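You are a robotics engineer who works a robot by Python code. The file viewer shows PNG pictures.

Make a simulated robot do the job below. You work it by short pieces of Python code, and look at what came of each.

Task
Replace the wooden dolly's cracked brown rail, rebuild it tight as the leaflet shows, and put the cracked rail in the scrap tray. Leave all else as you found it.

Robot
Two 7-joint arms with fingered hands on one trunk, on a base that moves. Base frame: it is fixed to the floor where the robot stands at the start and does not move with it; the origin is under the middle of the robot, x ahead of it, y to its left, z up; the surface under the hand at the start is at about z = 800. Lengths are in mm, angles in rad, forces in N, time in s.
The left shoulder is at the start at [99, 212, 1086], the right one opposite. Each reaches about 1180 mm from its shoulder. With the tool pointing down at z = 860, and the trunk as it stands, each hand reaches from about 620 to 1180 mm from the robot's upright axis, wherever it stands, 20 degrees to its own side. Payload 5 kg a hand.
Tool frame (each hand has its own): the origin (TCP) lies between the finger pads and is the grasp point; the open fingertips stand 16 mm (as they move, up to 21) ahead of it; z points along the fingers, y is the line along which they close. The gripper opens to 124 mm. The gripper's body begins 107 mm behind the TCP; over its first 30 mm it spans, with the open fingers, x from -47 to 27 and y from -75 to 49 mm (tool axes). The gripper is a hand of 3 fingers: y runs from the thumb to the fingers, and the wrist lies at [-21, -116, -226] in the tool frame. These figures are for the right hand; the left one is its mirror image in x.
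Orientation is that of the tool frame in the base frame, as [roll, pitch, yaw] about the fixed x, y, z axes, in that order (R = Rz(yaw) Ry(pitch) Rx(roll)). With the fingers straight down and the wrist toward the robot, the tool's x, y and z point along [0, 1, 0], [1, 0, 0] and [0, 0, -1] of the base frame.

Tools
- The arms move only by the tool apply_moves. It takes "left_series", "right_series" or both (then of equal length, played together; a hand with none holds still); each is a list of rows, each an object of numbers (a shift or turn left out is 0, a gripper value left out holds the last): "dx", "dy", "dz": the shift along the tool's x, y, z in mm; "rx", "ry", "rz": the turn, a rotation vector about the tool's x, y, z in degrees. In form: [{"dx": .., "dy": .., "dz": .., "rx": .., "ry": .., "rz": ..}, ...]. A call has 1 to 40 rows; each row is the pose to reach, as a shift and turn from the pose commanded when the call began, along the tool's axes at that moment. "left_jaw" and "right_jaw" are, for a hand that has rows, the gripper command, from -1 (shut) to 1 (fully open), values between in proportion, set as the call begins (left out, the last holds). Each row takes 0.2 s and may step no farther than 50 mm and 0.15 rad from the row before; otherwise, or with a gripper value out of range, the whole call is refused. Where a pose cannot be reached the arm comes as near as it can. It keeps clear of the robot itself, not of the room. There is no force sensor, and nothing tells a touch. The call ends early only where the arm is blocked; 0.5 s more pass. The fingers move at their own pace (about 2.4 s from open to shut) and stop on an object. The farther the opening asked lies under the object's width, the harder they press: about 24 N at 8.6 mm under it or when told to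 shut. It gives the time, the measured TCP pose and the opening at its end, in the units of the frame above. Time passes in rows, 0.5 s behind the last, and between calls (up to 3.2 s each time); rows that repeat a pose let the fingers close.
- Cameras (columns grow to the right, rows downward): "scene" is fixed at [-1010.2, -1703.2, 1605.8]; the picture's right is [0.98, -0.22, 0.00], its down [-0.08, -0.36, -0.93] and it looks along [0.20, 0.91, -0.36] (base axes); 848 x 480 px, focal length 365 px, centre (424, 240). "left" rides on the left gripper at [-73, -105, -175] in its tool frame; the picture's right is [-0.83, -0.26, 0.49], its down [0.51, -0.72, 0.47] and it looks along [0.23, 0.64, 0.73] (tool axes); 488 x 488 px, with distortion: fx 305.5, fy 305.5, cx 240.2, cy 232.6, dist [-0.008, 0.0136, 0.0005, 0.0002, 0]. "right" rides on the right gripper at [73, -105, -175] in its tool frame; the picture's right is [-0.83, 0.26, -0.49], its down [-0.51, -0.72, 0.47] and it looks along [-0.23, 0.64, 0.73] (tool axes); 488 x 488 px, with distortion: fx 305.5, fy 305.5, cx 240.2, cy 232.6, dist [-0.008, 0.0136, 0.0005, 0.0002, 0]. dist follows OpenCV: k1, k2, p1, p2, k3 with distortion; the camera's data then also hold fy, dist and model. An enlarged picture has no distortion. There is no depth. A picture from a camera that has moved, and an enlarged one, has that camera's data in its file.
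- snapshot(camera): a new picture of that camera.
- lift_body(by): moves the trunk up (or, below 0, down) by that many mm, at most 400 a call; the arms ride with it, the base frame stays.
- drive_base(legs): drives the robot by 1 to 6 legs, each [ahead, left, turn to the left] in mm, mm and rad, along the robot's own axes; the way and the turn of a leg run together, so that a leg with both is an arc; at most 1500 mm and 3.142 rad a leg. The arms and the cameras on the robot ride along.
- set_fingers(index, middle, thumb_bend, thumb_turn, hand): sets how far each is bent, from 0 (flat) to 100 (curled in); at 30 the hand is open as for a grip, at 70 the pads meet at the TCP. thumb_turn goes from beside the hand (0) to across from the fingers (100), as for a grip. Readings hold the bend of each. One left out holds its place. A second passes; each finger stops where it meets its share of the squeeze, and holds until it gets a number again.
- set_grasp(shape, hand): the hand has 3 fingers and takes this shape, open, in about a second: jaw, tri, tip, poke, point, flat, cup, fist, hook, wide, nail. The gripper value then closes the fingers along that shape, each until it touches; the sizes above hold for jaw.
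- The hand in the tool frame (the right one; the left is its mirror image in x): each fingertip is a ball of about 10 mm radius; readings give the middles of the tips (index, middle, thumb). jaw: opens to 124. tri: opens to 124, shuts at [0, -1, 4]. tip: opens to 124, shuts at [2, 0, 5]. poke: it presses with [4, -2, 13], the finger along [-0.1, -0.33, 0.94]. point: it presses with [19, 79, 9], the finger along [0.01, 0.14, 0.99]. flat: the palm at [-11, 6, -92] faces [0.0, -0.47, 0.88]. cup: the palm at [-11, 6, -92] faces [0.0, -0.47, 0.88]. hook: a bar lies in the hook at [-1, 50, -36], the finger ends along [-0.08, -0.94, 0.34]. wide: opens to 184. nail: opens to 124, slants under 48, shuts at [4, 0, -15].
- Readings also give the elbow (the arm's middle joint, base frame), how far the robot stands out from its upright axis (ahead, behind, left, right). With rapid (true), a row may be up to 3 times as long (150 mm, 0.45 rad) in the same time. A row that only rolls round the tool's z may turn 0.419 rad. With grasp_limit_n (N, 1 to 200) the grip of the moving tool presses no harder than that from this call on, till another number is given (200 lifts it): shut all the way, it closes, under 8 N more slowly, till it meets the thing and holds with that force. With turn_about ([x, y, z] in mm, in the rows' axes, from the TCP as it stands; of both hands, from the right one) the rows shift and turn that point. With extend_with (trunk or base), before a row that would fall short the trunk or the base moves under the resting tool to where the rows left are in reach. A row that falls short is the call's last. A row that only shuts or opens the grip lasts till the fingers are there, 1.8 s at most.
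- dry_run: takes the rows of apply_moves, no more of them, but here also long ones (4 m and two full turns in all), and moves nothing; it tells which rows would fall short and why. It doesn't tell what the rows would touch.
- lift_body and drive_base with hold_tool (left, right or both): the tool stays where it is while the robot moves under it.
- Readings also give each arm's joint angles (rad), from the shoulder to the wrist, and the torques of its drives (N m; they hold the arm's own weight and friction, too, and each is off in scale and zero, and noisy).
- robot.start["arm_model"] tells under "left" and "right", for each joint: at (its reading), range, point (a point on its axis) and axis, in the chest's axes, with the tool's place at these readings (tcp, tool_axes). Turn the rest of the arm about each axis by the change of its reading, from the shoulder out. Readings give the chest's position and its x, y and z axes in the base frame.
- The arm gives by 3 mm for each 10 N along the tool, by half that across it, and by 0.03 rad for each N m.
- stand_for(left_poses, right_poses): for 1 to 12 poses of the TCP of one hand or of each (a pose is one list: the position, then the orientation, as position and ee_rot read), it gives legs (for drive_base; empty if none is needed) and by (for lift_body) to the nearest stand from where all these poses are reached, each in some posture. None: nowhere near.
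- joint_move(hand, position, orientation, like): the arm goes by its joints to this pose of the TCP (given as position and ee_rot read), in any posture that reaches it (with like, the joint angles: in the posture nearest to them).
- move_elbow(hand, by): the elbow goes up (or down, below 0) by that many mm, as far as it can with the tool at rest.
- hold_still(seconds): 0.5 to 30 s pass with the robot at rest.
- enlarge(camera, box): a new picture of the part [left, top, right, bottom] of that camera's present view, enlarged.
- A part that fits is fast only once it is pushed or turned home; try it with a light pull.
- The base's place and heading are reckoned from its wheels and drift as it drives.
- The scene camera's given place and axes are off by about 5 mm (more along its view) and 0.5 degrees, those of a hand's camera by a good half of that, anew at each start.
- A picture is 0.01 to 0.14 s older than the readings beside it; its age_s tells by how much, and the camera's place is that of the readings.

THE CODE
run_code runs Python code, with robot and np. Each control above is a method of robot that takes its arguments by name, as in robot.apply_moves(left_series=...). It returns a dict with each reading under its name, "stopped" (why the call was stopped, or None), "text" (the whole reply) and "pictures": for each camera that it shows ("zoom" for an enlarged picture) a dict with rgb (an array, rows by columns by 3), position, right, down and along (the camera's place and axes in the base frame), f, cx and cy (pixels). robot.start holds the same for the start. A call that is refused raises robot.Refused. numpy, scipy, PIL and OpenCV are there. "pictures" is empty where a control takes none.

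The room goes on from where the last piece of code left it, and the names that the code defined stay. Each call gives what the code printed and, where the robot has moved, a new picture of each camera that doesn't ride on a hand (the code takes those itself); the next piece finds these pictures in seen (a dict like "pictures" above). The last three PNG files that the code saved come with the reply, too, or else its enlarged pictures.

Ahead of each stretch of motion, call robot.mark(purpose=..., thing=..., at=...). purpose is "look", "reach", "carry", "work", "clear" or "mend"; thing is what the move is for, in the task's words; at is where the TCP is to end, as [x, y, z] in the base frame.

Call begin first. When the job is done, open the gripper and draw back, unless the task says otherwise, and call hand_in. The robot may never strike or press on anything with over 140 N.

Request:
begin()

```text
The code runs in /workdir/runs/start0.
time: 0.0
left_position: [688.3, 86.1, 1008.9]
left_ee_rot: [3.14, 0.001, 1.572]
left_gripper_width: 123.5
left_shape: jaw
left_bend: [30.0, 30.0, 30.0, 97.0]
left_fingertips: [[-8.2, 71.0, 3.9], [15.1, 71.2, 4.6], [0.4, -72.4, 1.7]]
left_joint angles: [1.848, 0.579, -0.787, 2.136, 0.899, -2.011, 1.07]
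left_joint torques: [37.78, 2.93, 13.09, 1.96, -0.82, 0.61, -0.18]
left_elbow: [498.1, 449.7, 967.4]
right_position: [545.7, -427.6, 1027.6]
right_ee_rot: [3.14, 0.0, 1.569]
right_gripper_width: 123.7
right_shape: jaw
right_bend: [30.0, 30.0, 30.0, 97.0]
right_fingertips: [[9.1, 71.3, 3.4], [-15.8, 72.1, 5.3], [-0.3, -71.8, 2.0]]
right_joint angles: [1.044, 2.152, -0.295, 2.306, 1.696, -0.798, 0.665]
right_joint torques: [9.22, 30.55, 16.19, -8.29, -0.36, 0.68, 0.21]
right_elbow: [29.1, -616.3, 1332.6]
trunk travel left (down, up): [-275.0, 288.0]
robot x, y, heading: [1.2, -2.0, -0.005]
stands out: [784.0, 297.0, 545.0, 713.0]
chest position: [82.6, -1.3, 1097.1]
chest axes: [[0.8074, 0.0, -0.59], [0.0, 1.0, 0.0], [0.59, 0.0, 0.8074]]
at 0 s; pictures: scene
```

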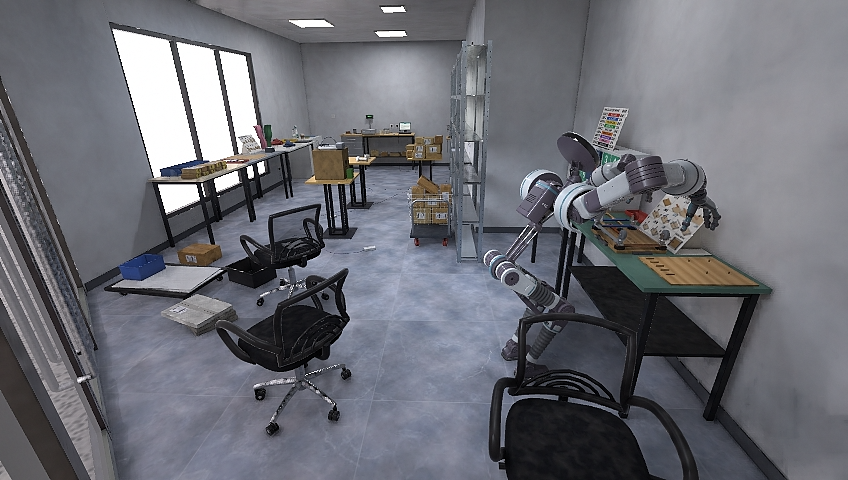

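```python
from PIL import Image
import json
print({k:v for k,v in robot.start.items() if k not in('pictures','text')})
def save(p,name):
    Image.fromarray(p['rgb'].astype(np.uint8)).save(name)
z=robot.enlarge(camera='scene',box=[570,170,790,310])
print(z.keys(), z['pictures'].keys())
save(z['pictures']['zoom'],'a.png')
L=robot.snapshot(camera='left'); R=robot.snapshot(camera='right')
save(L['pictures']['left'],'l.png'); save(R['pictures']['right'],'r.png')
print({k:v for k,v in L['pictures']['left'].items() if k!='rgb'})
print({k:v for k,v in R['pictures']['right'].items() if k!='rgb'})
```

```text
{'stopped': None, 'time': 0.0, 'left_position': [688.3, 86.1, 1008.9], 'left_ee_rot': [3.14, 0.001, 1.572], 'left_gripper_width': 123.5, 'left_shape': 'jaw', 'left_bend': [30.0, 30.0, 30.0, 97.0], 'left_fingertips': [[-8.2, 71.0, 3.9], [15.1, 71.2, 4.6], [0.4, -72.4, 1.7]], 'left_joint angles': [1.848, 0.579, -0.787, 2.136, 0.899, -2.011, 1.07], 'left_joint torques': [37.78, 2.93, 13.09, 1.96, -0.82, 0.61, -0.18], 'left_elbow': [498.1, 449.7, 967.4], 'right_position': [545.7, -427.6, 1027.6], 'right_ee_rot': [3.14, 0.0, 1.569], 'right_gripper_width': 123.7, 'right_shape': 'jaw', 'right_bend': [30.0, 30.0, 30.0, 97.0], 'right_fingertips': [[9.1, 71.3, 3.4], [-15.8, 72.1, 5.3], [-0.3, -71.8, 2.0]], 'right_joint angles': [1.044, 2.152, -0.295, 2.306, 1.696, -0.798, 0.665], 'right_joint torques': [9.22, 30.55, 16.19, -8.29, -0.36, 0.68, 0.21], 'right_elbow': [29.1, -616.3, 1332.6], 'trunk travel left (down, up)': [-275.0, 288.0], 'robot x, y, heading': [1.2, -2.0, -0.005], 'stands out': [784.0, 297.0, 545.0, 713.0], 'chest position': [82.6, -1.3, 1097.1], 'chest axes': [[0.8074, 0.0, -0.59], [0.0, 1.0, 0.0], [0.59, 0.0, 0.8074]], 'arm_model': {'left': {'at': [1.849, 0.57893, -0.78662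, 2.13681, 0.89867, -2.0101, 1.06919], 'range': [[-1.15192, 2.96706], [-0.40143, 2.56563], [-2.56563, 2.56563], [0.03491, 2.51327], [-2.86234, 2.86234], [-2.00713, 2.00713], [-3.00197, 3.00197]], 'point': [[20.0, 127.9, 0.0], [20.0, 211.7, 0.0], [135.5, 290.2, 33.0], [411.5, 452.2, 138.2], [399.6, 345.2, 236.5], [315.2, 106.9, 398.6], [367.9, 106.9, 382.7]], 'axis': [[0.0, -1.0, 0.0], [-0.2746, 0.0, 0.9616], [-0.8049, -0.5471, -0.2299], [0.5659, -0.5912, -0.5746], [0.2809, 0.7936, -0.5397], [-0.2541, -0.4808, -0.8392], [-0.9571, 0.0, 0.2898]], 'slides': [False, False, False, False, False, False, False], 'tcp': [541.8, 85.6, 284.8], 'tool_axes': [[0.0, 1.0, 0.0], [0.8074, 0.0, 0.59], [0.59, 0.0, -0.8074]]}, 'right': {'at': [1.04283, 2.15217, -0.29514, 2.30506, 1.69594, -0.79831, 0.66497], 'range': [[-1.15192, 2.96706], [-0.40143, 2.56563], [-2.56563, 2.56563], [0.03491, 2.51327], [-2.86234, 2.86234], [-2.00713, 2.00713], [-3.00197, 3.00197]], 'point': [[20.0, -128.0, 0.0], [20.0, -211.7, 0.0], [-48.1, -331.7, 39.7], [-182.1, -617.3, 157.6], [-60.6, -581.0, 229.6], [189.1, -448.5, 330.9], [241.7, -448.5, 314.9]], 'axis': [[0.0, -1.0, 0.0], [-0.5037, 0.0, -0.8639], [-0.4744, -0.8357, 0.2766], [-0.5442, 0.5254, 0.654], [0.8315, 0.4414, 0.3373], [0.1786, -0.7873, 0.5902], [0.9571, -0.0002, -0.2899]], 'slides': [False, False, False, False, False, False, False], 'tcp': [415.6, -427.2, 217.1], 'tool_axes': [[0.0004, 1.0, 0.0005], [0.8075, -0.0006, 0.5899], [0.5899, 0.0001, -0.8075]]}}}
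dict_keys(['stopped', 'text', '3.43 times; it has an f, cx and cy of its own', 'pictures']) dict_keys(['zoom'])
{'position': array([ 582.9,   11.8, 1183.8]), 'right': array([-0.2627, -0.8303, -0.4915]), 'down': array([-0.7209,  0.5074, -0.472 ]), 'along': array([ 0.6413,  0.2303, -0.7319]), 'f': 305.5, 'cx': 240.2, 'cy': 232.6, 'fy': 305.5, 'dist': array([-0.008 ,  0.0136,  0.0005,  0.0002,  0.    ]), 'model': 'radial', 'age_s': 0.124}
{'position': array([ 443.1, -354. , 1202.5]), 'right': array([ 0.2606, -0.8304,  0.4923]), 'down': array([-0.7222, -0.5061, -0.4715]), 'along': array([ 0.6408, -0.2326, -0.7317]), 'f': 305.5, 'cx': 240.2, 'cy': 232.6, 'fy': 305.5, 'dist': array([-0.008 ,  0.0136,  0.0005,  0.0002,  0.    ]), 'model': 'radial', 'age_s': 0.11}
at 0 s; pictures: a.png, l.png, r.png
```

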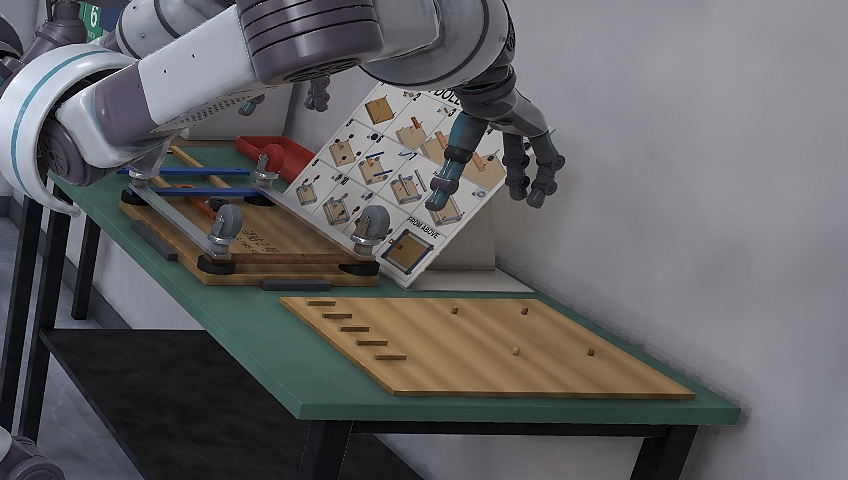

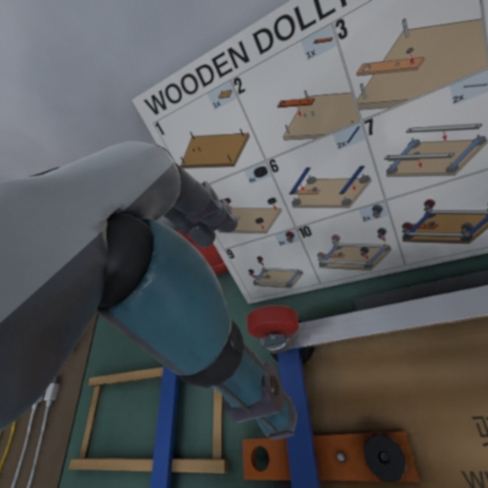

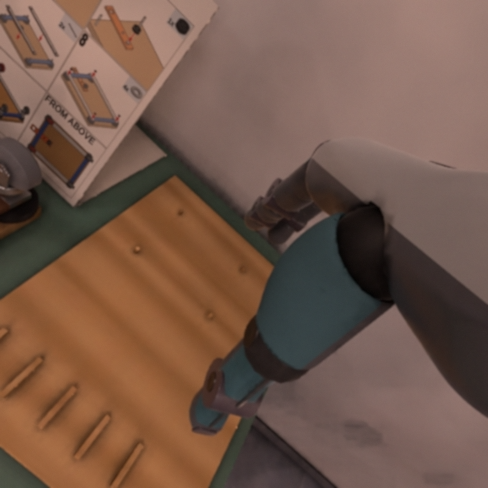

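```python
def zoom(cam,box,name):
    z=robot.enlarge(camera=cam,box=box)['pictures']['zoom']
    save(z,name); return z
z1=zoom('left',[130,0,330,200],'a.png')
z2=zoom('left',[288,0,488,200],'b.png')
z3=zoom('left',[220,130,488,330],'c.png')
print(z1['rgb'].shape)
```

```text
(488, 488, 3)
at 0 s; pictures: a.png, b.png, c.png
```

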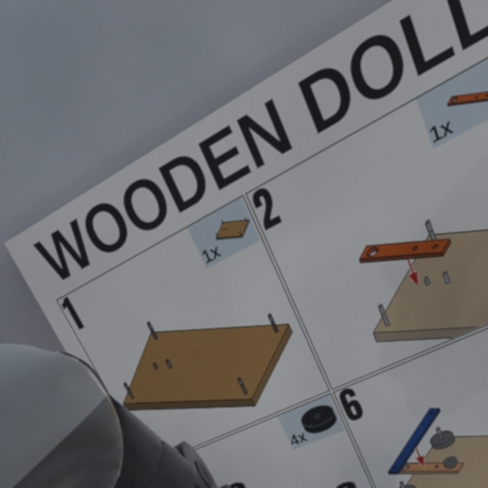

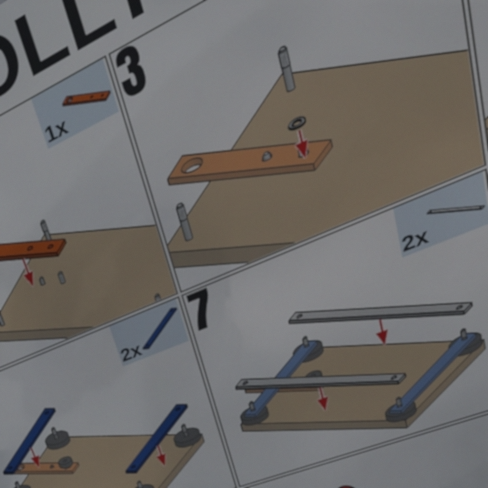

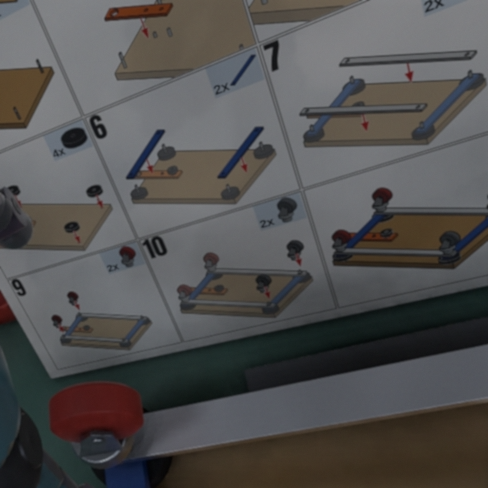

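```python
z1=zoom('scene',[590,195,690,255],'a.png')
z2=zoom('right',[0,0,220,220],'b.png')
z3=zoom('scene',[635,185,715,255],'c.png')
```

```text
at 0 s; pictures: a.png, b.png, c.png
```

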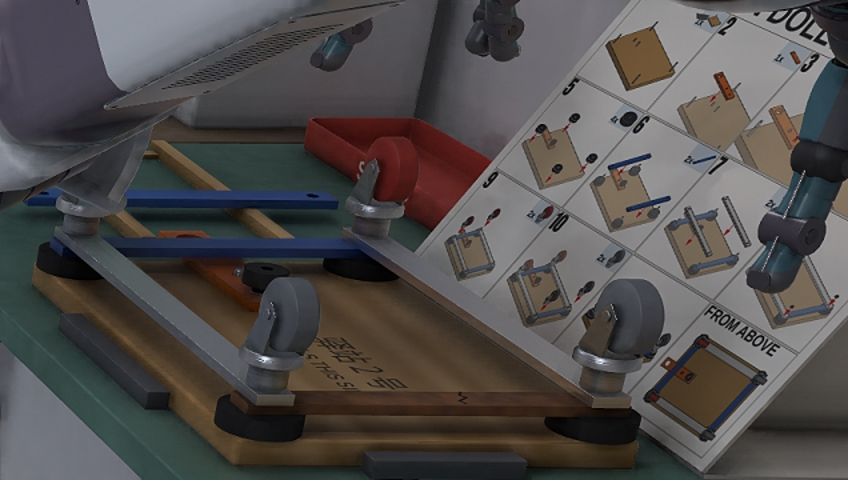

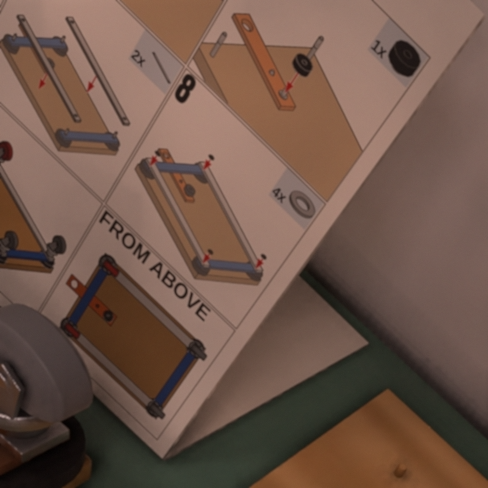

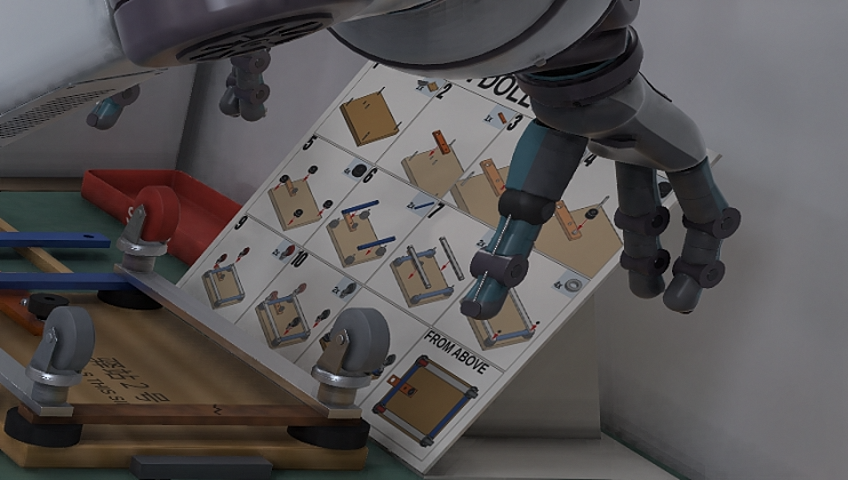

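```python
z1=zoom('scene',[605,220,655,255],'a.png')
z2=zoom('scene',[635,240,775,300],'b.png')
z3=zoom('left',[200,280,360,440],'c.png')
```

```text
at 0 s; pictures: a.png, b.png, c.png
```

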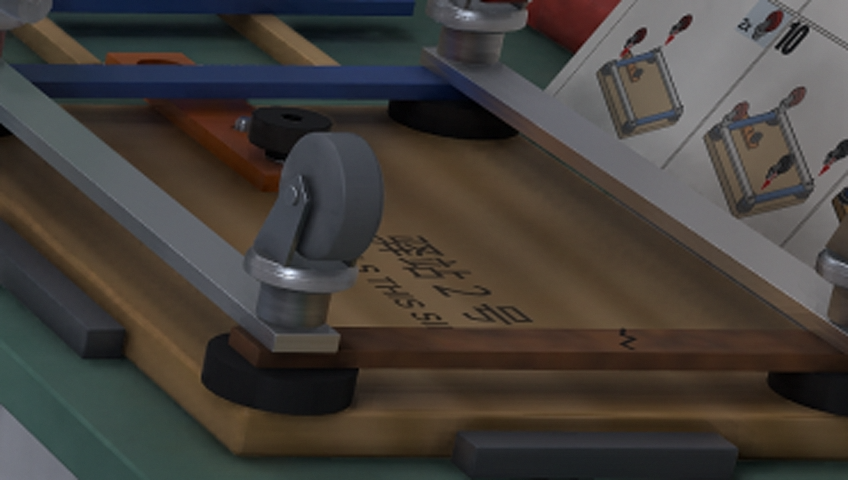

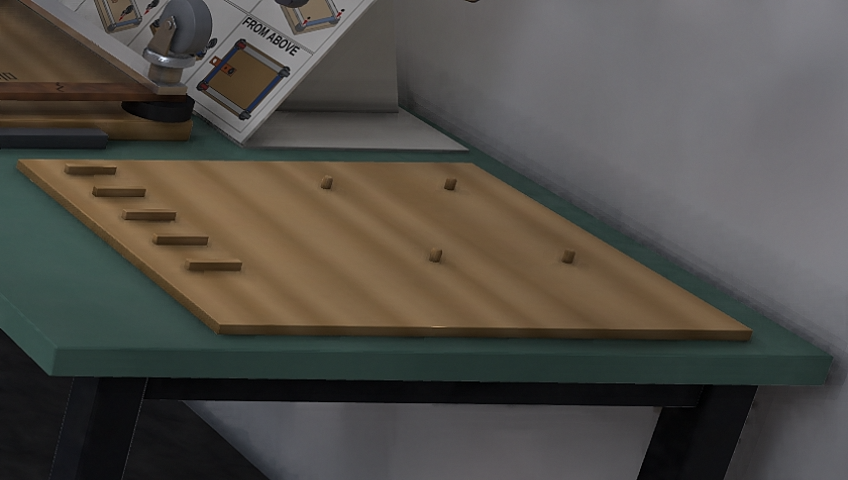

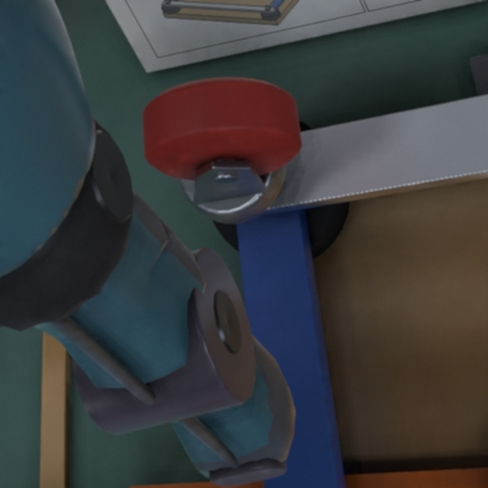

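```python
z1=zoom('left',[40,288,240,488],'a.png')
z2=zoom('right',[0,110,130,240],'b.png')
z3=zoom('right',[0,170,318,488],'c.png')
```

```text
at 0 s; pictures: a.png, b.png, c.png
```

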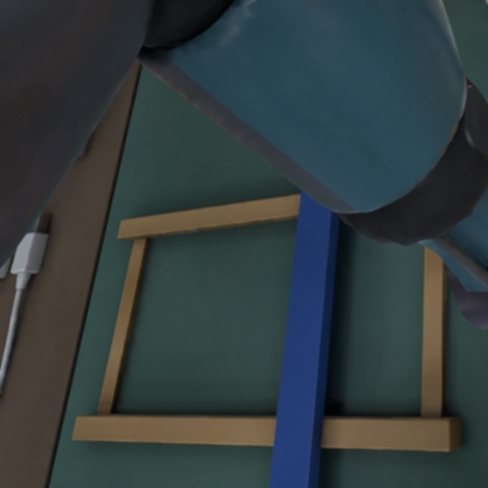

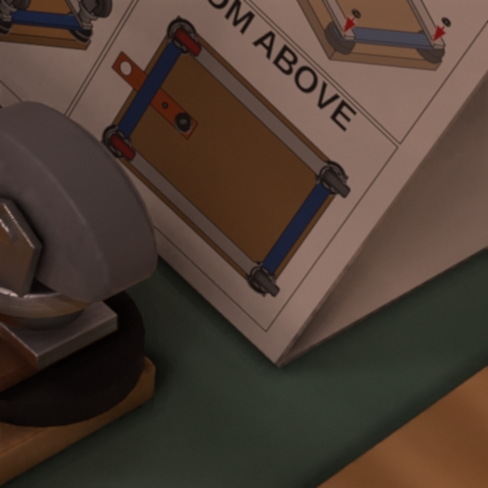

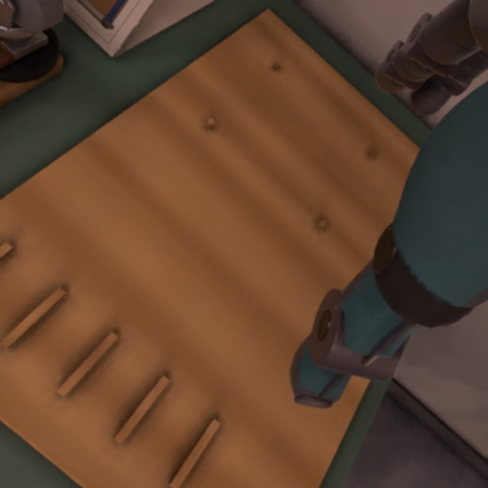

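```python
import cv2
from scipy.spatial.transform import Rotation as Rot
np.set_printoptions(precision=1,suppress=True)
S0=robot.start['pictures']['scene']; L0=L['pictures']['left']; R0=R['pictures']['right']
def ray(p,u,v):
    if 'dist' in p and p['dist'] is not None:
        K=np.array([[p['f'],0,p['cx']],[0,p.get('fy',p['f']),p['cy']],[0,0,1.]])
        x,y=cv2.undistortPoints(np.array([[[u,v]]],float),K,np.array(p['dist'],float))[0,0]
    else:
        x=(u-p['cx'])/p['f']; y=(v-p['cy'])/p['f']
    d=np.array(p['along'])+x*np.array(p['right'])+y*np.array(p['down'])
    return np.array(p['position'],float),d/np.linalg.norm(d)
def onz(p,u,v,z):
    o,d=ray(p,u,v); return o+d*(z-o[2])/d[2]
def proj(p,P):
    P=np.atleast_2d(np.array(P,float))-np.array(p['position'])
    c=np.stack([P@p['right'],P@p['down'],P@p['along']],1)
    x=c[:,0]/c[:,2]; y=c[:,1]/c[:,2]
    if 'dist' in p and p['dist'] is not None:
        k1,k2,p1,p2,k3=p['dist']; r2=x*x+y*y; s=1+k1*r2+k2*r2*r2+k3*r2**3
        x,y=x*s+2*p1*x*y+p2*(r2+2*x*x), y*s+p1*(r2+2*y*y)+2*p2*x*y
    return np.stack([p['f']*x+p['cx'],p['f']*y+p['cy']],1)
def tri(*obs):
    A=np.zeros((3,3));b=np.zeros(3);rs=[]
    for p,u,v in obs:
        o,d=ray(p,u,v);M=np.eye(3)-np.outer(d,d);A+=M;b+=M@o;rs.append((o,M))
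    X=np.linalg.solve(A,b)
    return X,[round(float(np.linalg.norm(M@(X-o))),1) for o,M in rs]
def ortho(p,x0,x1,y0,y1,z,s=2.0):
    # top view: up = +x, left = +y
    xs=np.arange(x1,x0,-1/s); ys=np.arange(y1,y0,-1/s)
    X,Y=np.meshgrid(xs,ys,indexing='ij')
    P=np.stack([X.ravel(),Y.ravel(),np.full(X.size,z)],1)
    uv=proj(p,P).reshape(X.shape+(2,)).astype(np.float32)
    return cv2.remap(p['rgb'].astype(np.uint8),uv[...,0],uv[...,1],cv2.INTER_CUBIC)
print({k:v for k,v in z1.items() if k!='rgb'})
print({k:v for k,v in S0.items() if k!='rgb'})
Zs=zoom('scene',[635,240,775,300],'b.png')
Zr=z3
print('board far-left corner',tri((Zs,475,163),(Zr,268,10)))
for nm,a,b in [('p1',(327,179),(211,121)),('p2',(451,180),(277,65)),('p3',(436,252),(322,222)),('p4',(569,253),(373,151))]:
    print(nm,tri((Zs,*a),(Zr,*b)))
print('leaflet corner',tri((Zs,243,146),(Zr,113,56)))
Zs2=zoom('scene',[590,195,690,255],'a.png')
print('red far top',tri((Zs2,393,137),(L0,272,312)))
print('knob',tri((Zs2,266,266),(L0,385,458)))
```

```text
{'position': array([ 582.9,   11.8, 1183.8]), 'right': array([-0.3, -0.8, -0.5]), 'down': array([-0.7,  0.5, -0.5]), 'along': array([ 0.6,  0.2, -0.7]), 'f': 744.6, 'cx': 488.3, 'cy': -134.1, 'age_s': 0.124}
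{'position': array([-1010.2, -1703.2,  1605.8]), 'right': array([ 1. , -0.2,  0. ]), 'down': array([-0.1, -0.4, -0.9]), 'along': array([ 0.2,  0.9, -0.4]), 'f': 365.3, 'cx': 424.0, 'cy': 240.0, 'age_s': 0.121}
board far-left corner (array([ 818.1, -341.3,  827.9]), [13.6, 13.6])
p1 (array([ 655.6, -352.1,  838. ]), [9.5, 9.5])
p2 (array([ 750.3, -377.7,  836.1]), [12.2, 12.2])
p3 (array([ 624.5, -478.2,  833.1]), [10.7, 10.7])
p4 (array([ 720.9, -504.5,  832. ]), [11.8, 11.8])
leaflet corner (array([ 670.5, -257. ,  827.7]), [9.7, 9.7])
red far top (array([692.2,  76.1, 961.4]), [5.6, 5.6])
knob (array([584.6,  56.7, 875.5]), [6.7, 6.7])
at 0 s; pictures: b.png, a.png
```

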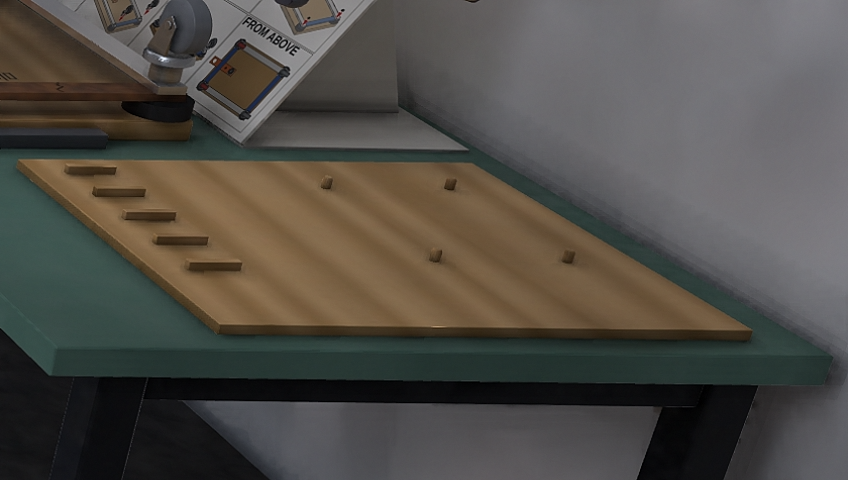

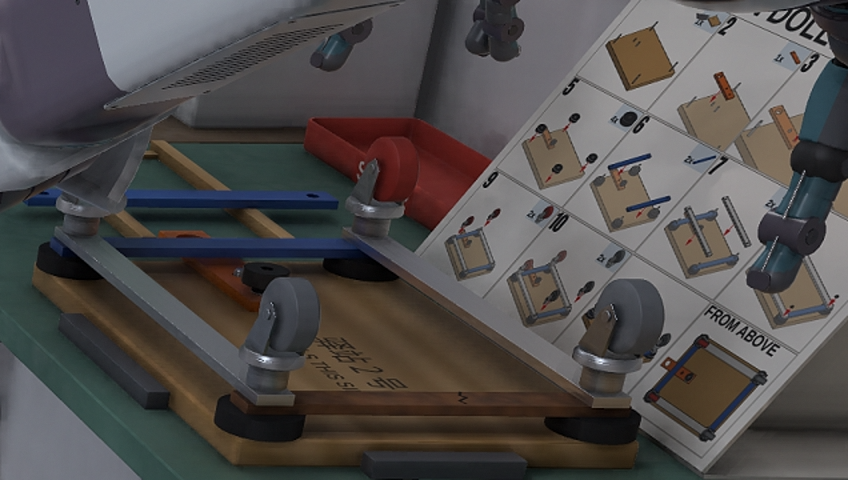

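```python
np.set_printoptions(precision=2,suppress=True)
from PIL import ImageDraw
def grid(img,x0,x1,y0,y1,s,step=50,gain=1.0):
    im=Image.fromarray(np.clip(img*gain,0,255).astype(np.uint8)); d=ImageDraw.Draw(im)
    for x in range(int(np.ceil(x0/step)*step),int(x1)+1,step):
        v=(x1-x)*s; d.line([(0,v),(8,v)],fill=(255,255,0)); d.text((10,v-5),str(x),fill=(255,255,0))
        for y in range(int(np.ceil(y0/step)*step),int(y1)+1,step):
            u=(y1-y)*s; d.line([(u-2,v),(u+2,v)],fill=(0,255,255)); d.line([(u,v-2),(u,v+2)],fill=(0,255,255))
    for y in range(int(np.ceil(y0/step)*step),int(y1)+1,step):
        u=(y1-y)*s; d.text((u-10,2),str(y),fill=(255,255,0))
    return im
def top(p,x0,x1,y0,y1,z,s,name,step=50,gain=1.4):
    grid(ortho(p,x0,x1,y0,y1,z,s),x0,x1,y0,y1,s,step,gain).save(name)
top(L0,400,950,-250,450,830,1.4,'a.png')
top(R0,350,900,-750,-150,815,1.5,'b.png')
Zs3=robot.enlarge(camera='scene',box=[575,190,780,306])['pictures']['zoom']
top(Zs3,300,950,-750,450,815,0.9,'c.png')
```

```text
at 0 s; pictures: a.png, b.png, c.png
```

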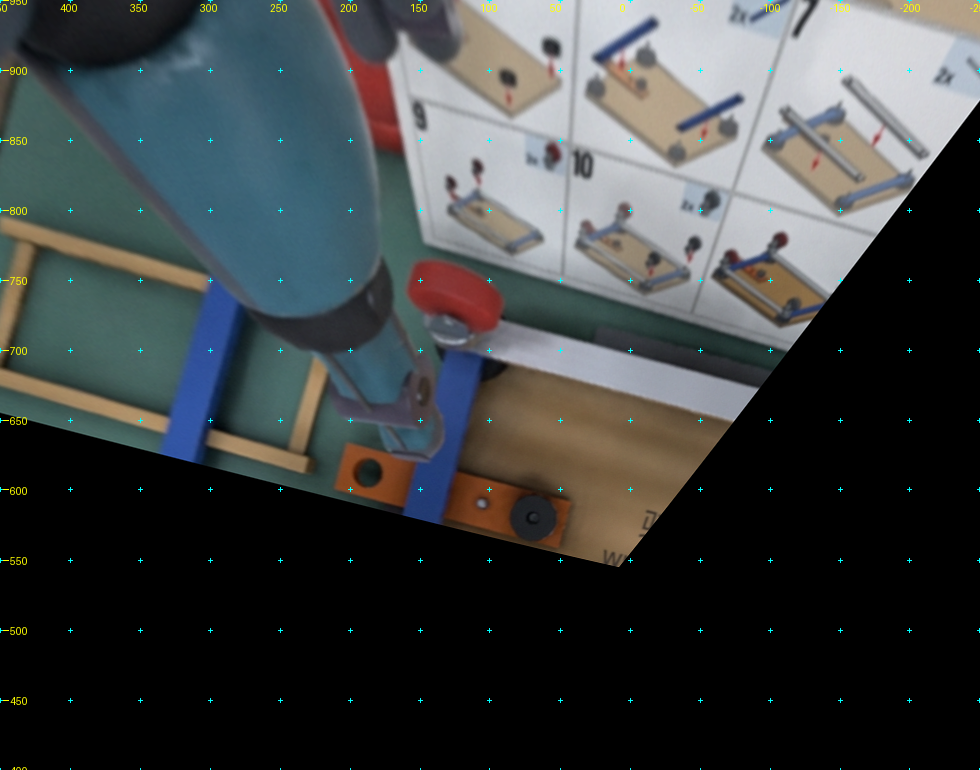

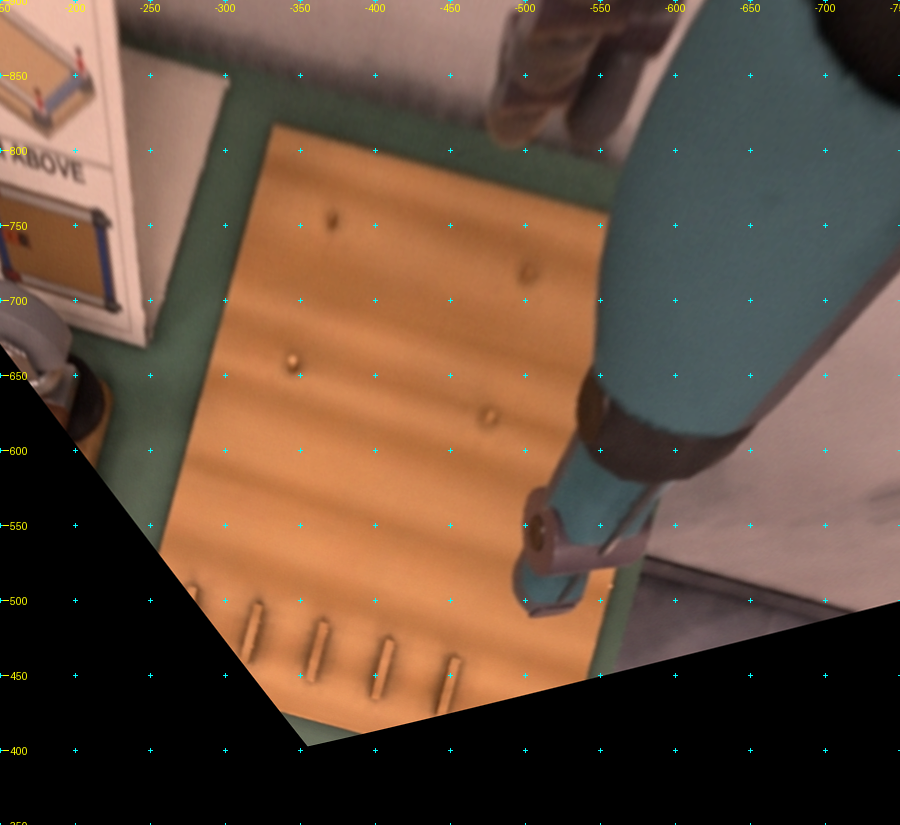

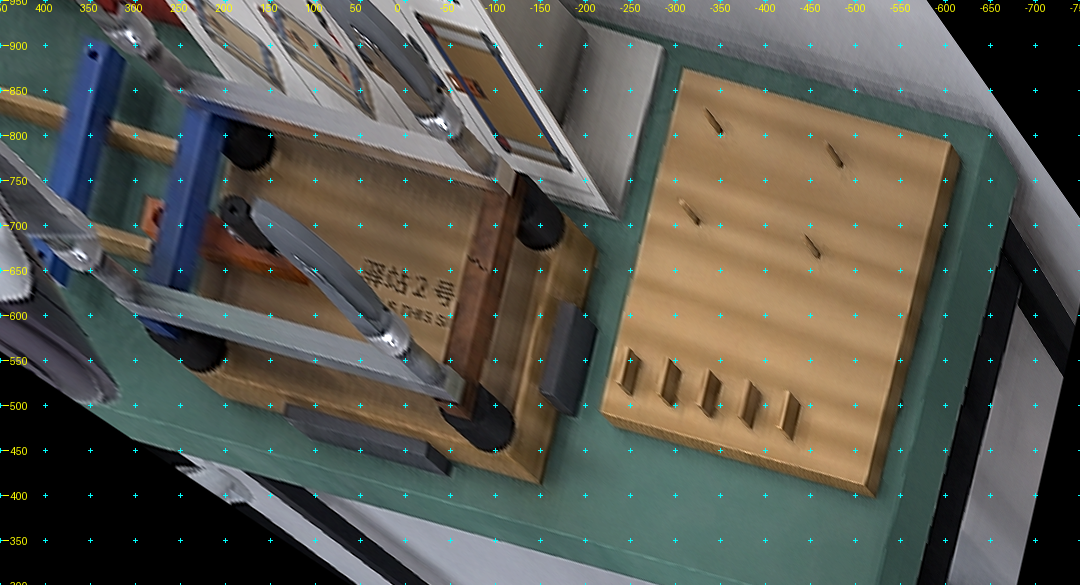

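```python
AM=robot.start['arm_model']
def fk(hand,q,cp,ca,full=False):
    m=AM[hand]; Rm=np.eye(3); t=np.zeros(3); pts=[];axs=[]
    for i in range(7):
        a=np.array(m['axis'][i]);a=a/np.linalg.norm(a);p=np.array(m['point'][i])
        pts.append(Rm@p+t);axs.append(Rm@a)
        Ri=Rot.from_rotvec(a*(q[i]-m['at'][i])).as_matrix()
        t=Rm@(p-Ri@p)+t; Rm=Rm@Ri
    C=np.array(ca).T; cp=np.array(cp)
    P=C@(Rm@np.array(m['tcp'])+t)+cp; Rt=C@Rm@np.array(m['tool_axes']).T
    if full: return P,Rt,[C@p+cp for p in pts],[C@a for a in axs]
    return P,Rt
st=robot.start
for h in('left','right'):
    P,Rt,pts,axs=fk(h,st[h+'_joint angles'],st['chest position'],st['chest axes'],True)
    print(h,P,st[h+'_position']);print(Rt);print(np.array(pts))
def Rdown(yaw_deg):
    # tool z down; tool y points along base heading yaw_deg
    a=np.radians(yaw_deg); y=np.array([np.cos(a),np.sin(a),0]); z=np.array([0,0,-1.]); return np.stack([np.cross(y,z),y,z],1)
def rpy(Rm): return list(Rot.from_matrix(Rm).as_euler('xyz'))
print(Rdown(0),rpy(Rdown(0)))
def pose(P,yaw): return [float(x) for x in list(P)+rpy(Rdown(yaw))]
r=robot.stand_for(right_poses=[pose([425,-120,940],-15),pose([620,-175,940],-15),pose([500,170,940],-15),pose([700,115,940],-15),pose([718,-503,880],-15),pose([657,-345,880],-15),pose([480,-320,830],-15)])
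print(r['text'])
r=robot.stand_for(left_poses=[pose([462,25,880],-15),pose([660,-30,880],-15),pose([520,-148,870],75),pose([670,300,840],75),pose([880,290,860],-15)])
print(r['text'])
```

```text
left [ 688.1    84.56 1006.49] [688.3, 86.1, 1008.9]
[[-0.  1. -0.]
 [ 1.  0.  0.]
 [ 0. -0. -1.]]
[[  98.75  126.6  1085.3 ]
 [  98.75  210.4  1085.3 ]
 [ 211.43  288.91 1043.69]
 [ 496.25  450.92  965.5 ]
 [ 544.85  343.93 1051.78]
 [ 572.79  105.61 1232.35]
 [ 605.86  105.67 1188.34]]
right [ 546.09 -427.97 1027.5 ] [545.7, -427.6, 1027.6]
[[-0.  1.  0.]
 [ 1.  0.  0.]
 [ 0.  0. -1.]]
[[  98.75 -129.3  1085.3 ]
 [  98.75 -213.   1085.3 ]
 [  67.11 -333.01 1157.48]
 [  28.3  -618.64 1331.64]
 [ 168.85 -582.21 1318.21]
 [ 430.15 -449.46 1252.89]
 [ 463.23 -449.41 1208.97]]
[[-0.  1.  0.]
 [ 1.  0.  0.]
 [ 0.  0. -1.]] [np.float64(3.141592653589793), np.float64(0.0), np.float64(1.5707963267948966)]
legs: [[-75.0, 0.0, 0.0]]
by: 200.0
legs: [[-75.0, 0.0, 0.0]]
by: -100.0
at 0 s; pictures: scene
```

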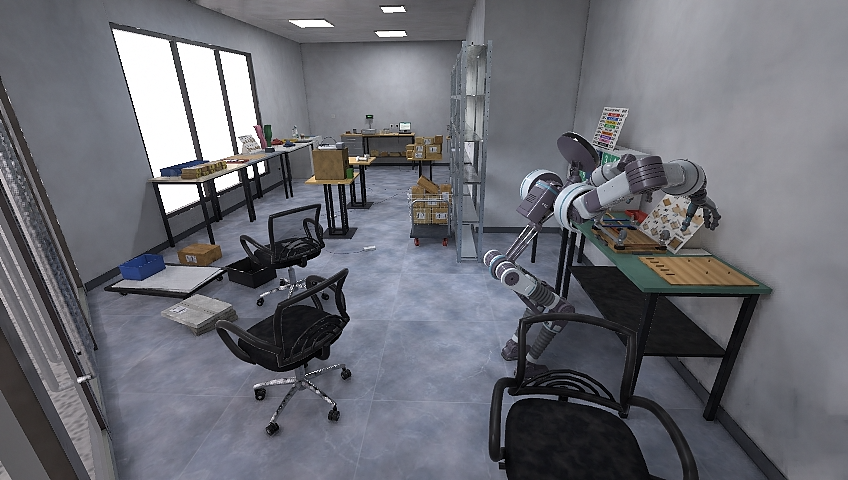

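```python
def ik(hand,P,Rt,q0,cp,ca,iters=60,center=0.02):
    rg=np.array(AM[hand]['range']); q=np.array(q0,float); mid=rg.mean(1); hw=(rg[:,1]-rg[:,0])/2
    for it in range(iters):
        Pc,Rc,pts,axs=fk(hand,q,cp,ca,True)
        e=np.r_[(P-Pc)/300,Rot.from_matrix(Rt@Rc.T).as_rotvec()]
        J=np.array([np.r_[np.cross(a,Pc-p)/300,a] for p,a in zip(pts,axs)]).T
        Jp=J.T@np.linalg.inv(J@J.T+1e-4*np.eye(6))
        g=-((q-mid)/hw)**5/hw*0.6
        dq=Jp@e+(np.eye(7)-Jp@J)@g*(1 if it<iters-6 else 0)
        n=np.abs(dq).max()
        if n>0.3: dq*=0.3/n
        q=np.clip(q+dq,rg[:,0],rg[:,1])
    Pc,Rc,pts,axs=fk(hand,q,cp,ca,True)
    err=np.linalg.norm(P-Pc)+300*np.linalg.norm(Rot.from_matrix(Rt@Rc.T).as_rotvec())
    return q,err,pts
def rollrange(hand,P,cp,ca,q0):
    q,e,pts=ik(hand,P,Rdown(0),q0,cp,ca,60)
    if e>3: return None
    out=[]
    for sg in(-1,1):
        qq=q;last=0
        for y in range(15,271,15):
            qq,e,pts=ik(hand,P,Rdown(sg*y),qq,cp,ca,16)
            if e>3:break
            last=sg*y
        out.append(last)
    return out
studs_b={'NG':(441,-6),'FG':(644,-8),'NR':(439,294),'FR':(646,292)}
import time;t0=time.time()
for back,side,up in [(150,100,0),(250,100,0),(150,100,200),(250,100,200),(200,150,280)]:
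    cp=np.array([82.6-back,side,1097+up]); 
    print(back,side,up,{k:rollrange('right',np.array([u,v,935.]),cp,st['chest axes'],st['right_joint angles']) for k,(u,v) in studs_b.items()},round(time.time()-t0))
for nm,uv in [('chair1 wheel',(345,375)),('chair1 w2',(335,417)),('chair2',(315,300)),('shelf',(478,262)),('bench leg',(710,420)),('bench leg2',(622,417)),('chair3 back',(570,470))]:
    print(nm,onz(S0,*uv,0))
zoom('scene',[440,120,720,420],'a.png');
```

```text
150 100 0 {'NG': [-45, 195], 'FG': [-30, 120], 'NR': None, 'FR': None} 1
250 100 0 {'NG': [-45, 150], 'FG': [-15, 75], 'NR': None, 'FR': None} 3
150 100 200 {'NG': [-45, 180], 'FG': [-30, 120], 'NR': None, 'FR': None} 5
250 100 200 {'NG': [-30, 150], 'FG': [0, 75], 'NR': None, 'FR': None} 6
200 150 280 {'NG': [-60, 60], 'FG': [-30, 90], 'NR': None, 'FR': None} 8
chair1 wheel [-1092.07   166.88     0.  ]
chair1 w2 [-1152.    -147.32     0.  ]
chair2 [-1320.22  1140.9      0.  ]
shelf [ 303.68 1563.77    0.  ]
bench leg [ 802.02 -606.9     0.  ]
bench leg2 [ 357.48 -486.78    0.  ]
chair3 back [ -91.16 -694.01    0.  ]
at 0 s; pictures: a.png
```

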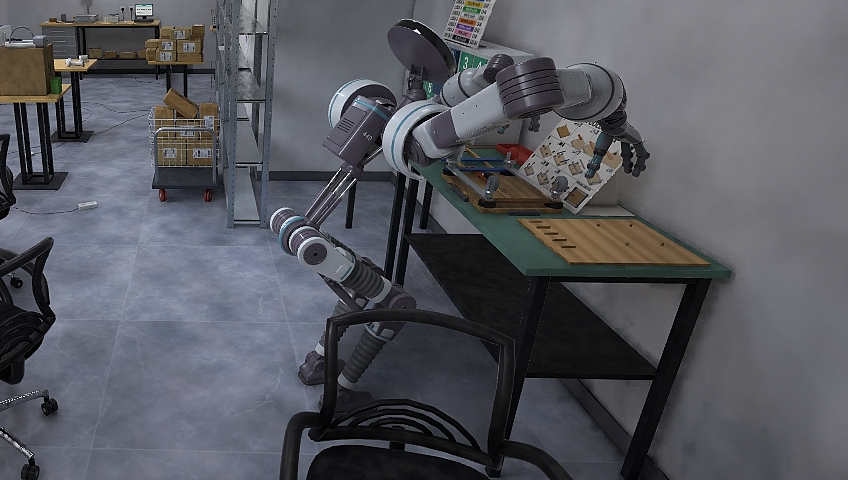

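```python
def rodr(a,th):
    K=np.array([[0,-a[2],a[1]],[a[2],0,-a[0]],[-a[1],a[0],0]]);return np.eye(3)+np.sin(th)*K+(1-np.cos(th))*K@K
MM={h:dict(ax=[np.array(a)/np.linalg.norm(a) for a in AM[h]['axis']],pt=np.array(AM[h]['point']),at=np.array(AM[h]['at']),tcp=np.array(AM[h]['tcp']),ta=np.array(AM[h]['tool_axes']).T,rg=np.array(AM[h]['range'])) for h in AM}
def fk(hand,q,cp,ca,full=False):
    m=MM[hand]; Rm=np.array(ca).T; t=np.array(cp,float); pts=np.zeros((7,3));axs=np.zeros((7,3))
    for i in range(7):
        a=m['ax'][i];p=m['pt'][i]
        pts[i]=Rm@p+t;axs[i]=Rm@a
        Ri=rodr(a,q[i]-m['at'][i]); t=Rm@(p-Ri@p)+t; Rm=Rm@Ri
    P=Rm@m['tcp']+t; Rt=Rm@m['ta']
    return (P,Rt,pts,axs) if full else (P,Rt)
def rv(Rm): return cv2.Rodrigues(Rm)[0].ravel()
def ik(hand,P,Rt,q0,cp,ca,iters=60):
    rg=MM[hand]['rg']; q=np.array(q0,float); mid=rg.mean(1); hw=(rg[:,1]-rg[:,0])/2
    for it in range(iters):
        Pc,Rc,pts,axs=fk(hand,q,cp,ca,True)
        e=np.r_[(P-Pc)/300,rv(Rt@Rc.T)]
        J=np.c_[np.cross(axs,Pc-pts)/300,axs].T
        g=-((q-mid)/hw)**5/hw*0.3*(1 if it<iters-5 else 0)
        free=np.ones(7)
        for k in range(3):
            Jf=J*free; Jp=Jf.T@np.linalg.inv(Jf@Jf.T+1e-4*np.eye(6))
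            dq=Jp@e+(np.eye(7)-Jp@Jf)@(g*free)
            bad=((q>=rg[:,1]-1e-6)&(dq>0))|((q<=rg[:,0]+1e-6)&(dq<0))
            if not bad.any():break
            free[bad]=0
        n=np.abs(dq).max()
        if n>0.3: dq*=0.3/n
        q=np.clip(q+dq,rg[:,0],rg[:,1])
    Pc,Rc,pts,axs=fk(hand,q,cp,ca,True)
    return q,np.linalg.norm(P-Pc)+300*np.linalg.norm(rv(Rt@Rc.T)),pts
def rollrange(hand,P,cp,ca,q0,y0=45,verbose=False):
    q,e,pts=ik(hand,P,Rdown(y0),q0,cp,ca,60)
    if e>3: return None
    out=[]
    for sg in(-1,1):
        qq=q;last=y0
        for y in range(15,271,15):
            qq,e,pts=ik(hand,P,Rdown(y0+sg*y),qq,cp,ca,16)
            if verbose: print(y0+sg*y,qq,round(e,1),pts[3])
            if e>3:break
            last=y0+sg*y
        out.append(last)
    return out
t0=time.time()
for back,side,up in [(0,100,0),(150,100,0),(250,100,0),(150,100,200),(250,100,200),(150,250,100),(200,150,280),(150,100,-100)]:
    cp=np.array([82.6-back,side,1097+up]); 
    print(back,side,up,{k:rollrange('right',np.array([u,v,935.]),cp,st['chest axes'],st['right_joint angles']) for k,(u,v) in studs_b.items()},round(time.time()-t0))
rollrange('right',np.array([644,-8,935.]),np.array([82.6-150,100,1097]),st['chest axes'],st['right_joint angles'],verbose=True)
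```

```text
0 100 0 {'NG': None, 'FG': [-60, 180], 'NR': None, 'FR': None} 1
150 100 0 {'NG': [-60, 195], 'FG': [-45, 120], 'NR': None, 'FR': None} 1
250 100 0 {'NG': [-60, 165], 'FG': [-15, 75], 'NR': None, 'FR': None} 2
150 100 200 {'NG': [-60, 195], 'FG': [-45, 120], 'NR': None, 'FR': None} 2
250 100 200 {'NG': [-60, 165], 'FG': [-15, 75], 'NR': None, 'FR': None} 3
150 250 100 {'NG': [-90, 240], 'FG': [-120, 180], 'NR': [15, 120], 'FR': [45, 60]} 4
200 150 280 {'NG': [-90, 210], 'FG': [45, 105], 'NR': None, 'FR': None} 5
150 100 -100 {'NG': [-60, 195], 'FG': [-30, 120], 'NR': None, 'FR': None} 5
30 [-0.49  2.36  1.14  1.85  1.49 -0.83  0.62] 0.0 [ 280.99 -425.92 1230.36]
15 [-0.48  2.38  1.15  1.89  1.31 -0.96  1.  ] 0.0 [ 287.54 -416.55 1235.11]
0 [-0.5   2.42  1.17  1.91  1.22 -1.14  1.3 ] 0.0 [ 300.12 -401.58 1235.87]
-15 [-0.52  2.48  1.2   1.9   1.19 -1.32  1.56] 0.0 [ 315.98 -380.91 1236.4 ]
-30 [-0.53  2.54  1.21  1.87  1.22 -1.48  1.79] 0.0 [ 332.39 -355.83 1238.21]
-45 [-0.71  2.57  1.44  1.81  1.16 -1.78  1.95] 0.0 [ 359.74 -342.43 1174.86]
-60 [-0.87  2.57  1.64  1.79  1.1  -2.01  2.11] 29.7 [ 368.37 -342.26 1116.08]
60 [-0.6   2.34  1.26  1.7   1.95 -0.85 -0.25] 0.0 [ 290.87 -430.01 1193.91]
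75 [-0.66  2.37  1.33  1.61  2.13 -0.96 -0.62] 0.0 [ 304.39 -420.22 1177.51]
90 [-0.71  2.42  1.37  1.51  2.25 -1.12 -0.94] 0.0 [ 321.28 -402.86 1166.65]
105 [-0.73  2.48  1.4   1.4   2.33 -1.29 -1.2 ] 0.0 [ 339.66 -379.5  1160.45]
120 [-0.75  2.54  1.41  1.3   2.38 -1.46 -1.44] 0.0 [ 357.61 -351.92 1158.11]
135 [-0.93  2.57  1.73  1.22  2.17 -1.73 -1.54] 52.5 [ 369.25 -342.57 1093.76]
at 0 s; pictures: none, as the robot has not moved
```

```python
rng=np.random.default_rng(0)
def sols(hand,P,Rt,cp,ca,n=14):
    rg=MM[hand]['rg'];out=[]
    for i in range(n):
        q,e,pts=ik(hand,P,Rt,rng.uniform(rg[:,0],rg[:,1])*0.8,cp,ca,50)
        if e<2 and not any(np.abs(q-o[0]).max()<0.25 for o in out): out.append((q,pts[3]))
    return out
cp=np.array([82.6-200,100,1097]);ca=st['chest axes']
for k,(u,v) in studs_b.items():
    P=np.array([u,v,935.])
    for q,el in sols('right',P,Rdown(30),cp,ca):
        print(k,q,el.round(),rollrange('right',P,cp,ca,q,30))
```

```text
NG [ 1.95  0.93 -1.09  2.26 -1.95  1.4  -2.4 ] [ 204. -477. 1023.] [-240, 45]
NG [-0.47  2.18  1.22  2.26  1.31 -0.98  0.89] [ 173. -485. 1211.] [-60, 180]
NG [-0.23  2.26  0.94  2.26 -1.8   0.81 -2.2 ] [ 160. -464. 1281.] [-60, 45]
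NG [ 2.44  0.99 -1.66  2.26  1.28 -1.11  0.85] [ 183. -492. 1152.] [-105, 240]
NG [ 1.86  0.9  -0.98  2.26  1.17 -1.47  0.71] [ 208. -468.  996.] [-105, 240]
FG [ 2.19  0.76 -1.39  1.7  -1.83  1.15 -2.69] [ 270. -416. 1085.] [-240, 30]
FG [ 1.78  0.6  -0.8   1.7   1.04 -1.5   0.31] [ 284. -359.  942.] [-135, 195]
FG [ 1.61  0.39 -0.47  1.7   0.81 -1.72  0.14] [ 290. -279.  863.] [-135, 195]
FG [ 1.54 -0.32  0.26  1.7  -0.09 -2.01 -0.62] [280.  32. 832.] [-60, 30]
FG [-0.54  2.42  1.17  1.7   1.55 -0.82  0.51] [ 254. -405. 1220.] [-30, 105]
FG [ 2.09  0.74 -1.25  1.7   1.25 -1.23  0.43] [ 273. -410. 1053.] [-135, 195]
FG [ 1.52  0.09 -0.14  1.7  -2.68  1.92  3.  ] [ 290. -150.  811.] [30, 300]
NR [ 2.19  0.3  -1.39  1.99  1.04 -1.47  1.15] [ 366. -219. 1086.] [-105, 240]
NR [ 2.24  0.31 -1.44  1.99 -2.07  1.42 -1.97] [ 365. -222. 1108.] [-240, 75]
FR [ 2.09  0.19 -1.25  1.44  1.02 -1.34  0.68] [ 373. -170. 1043.] [-90, 135]
FR [ 1.88  0.09 -0.93  1.44  0.77 -1.54  0.52] [ 360. -124.  954.] [-90, 135]
FR [ 2.35  0.23 -1.62  1.44  1.27 -1.09  0.8 ] [ 368. -185. 1152.] [-90, 135]
at 0 s; pictures: none, as the robot has not moved
```

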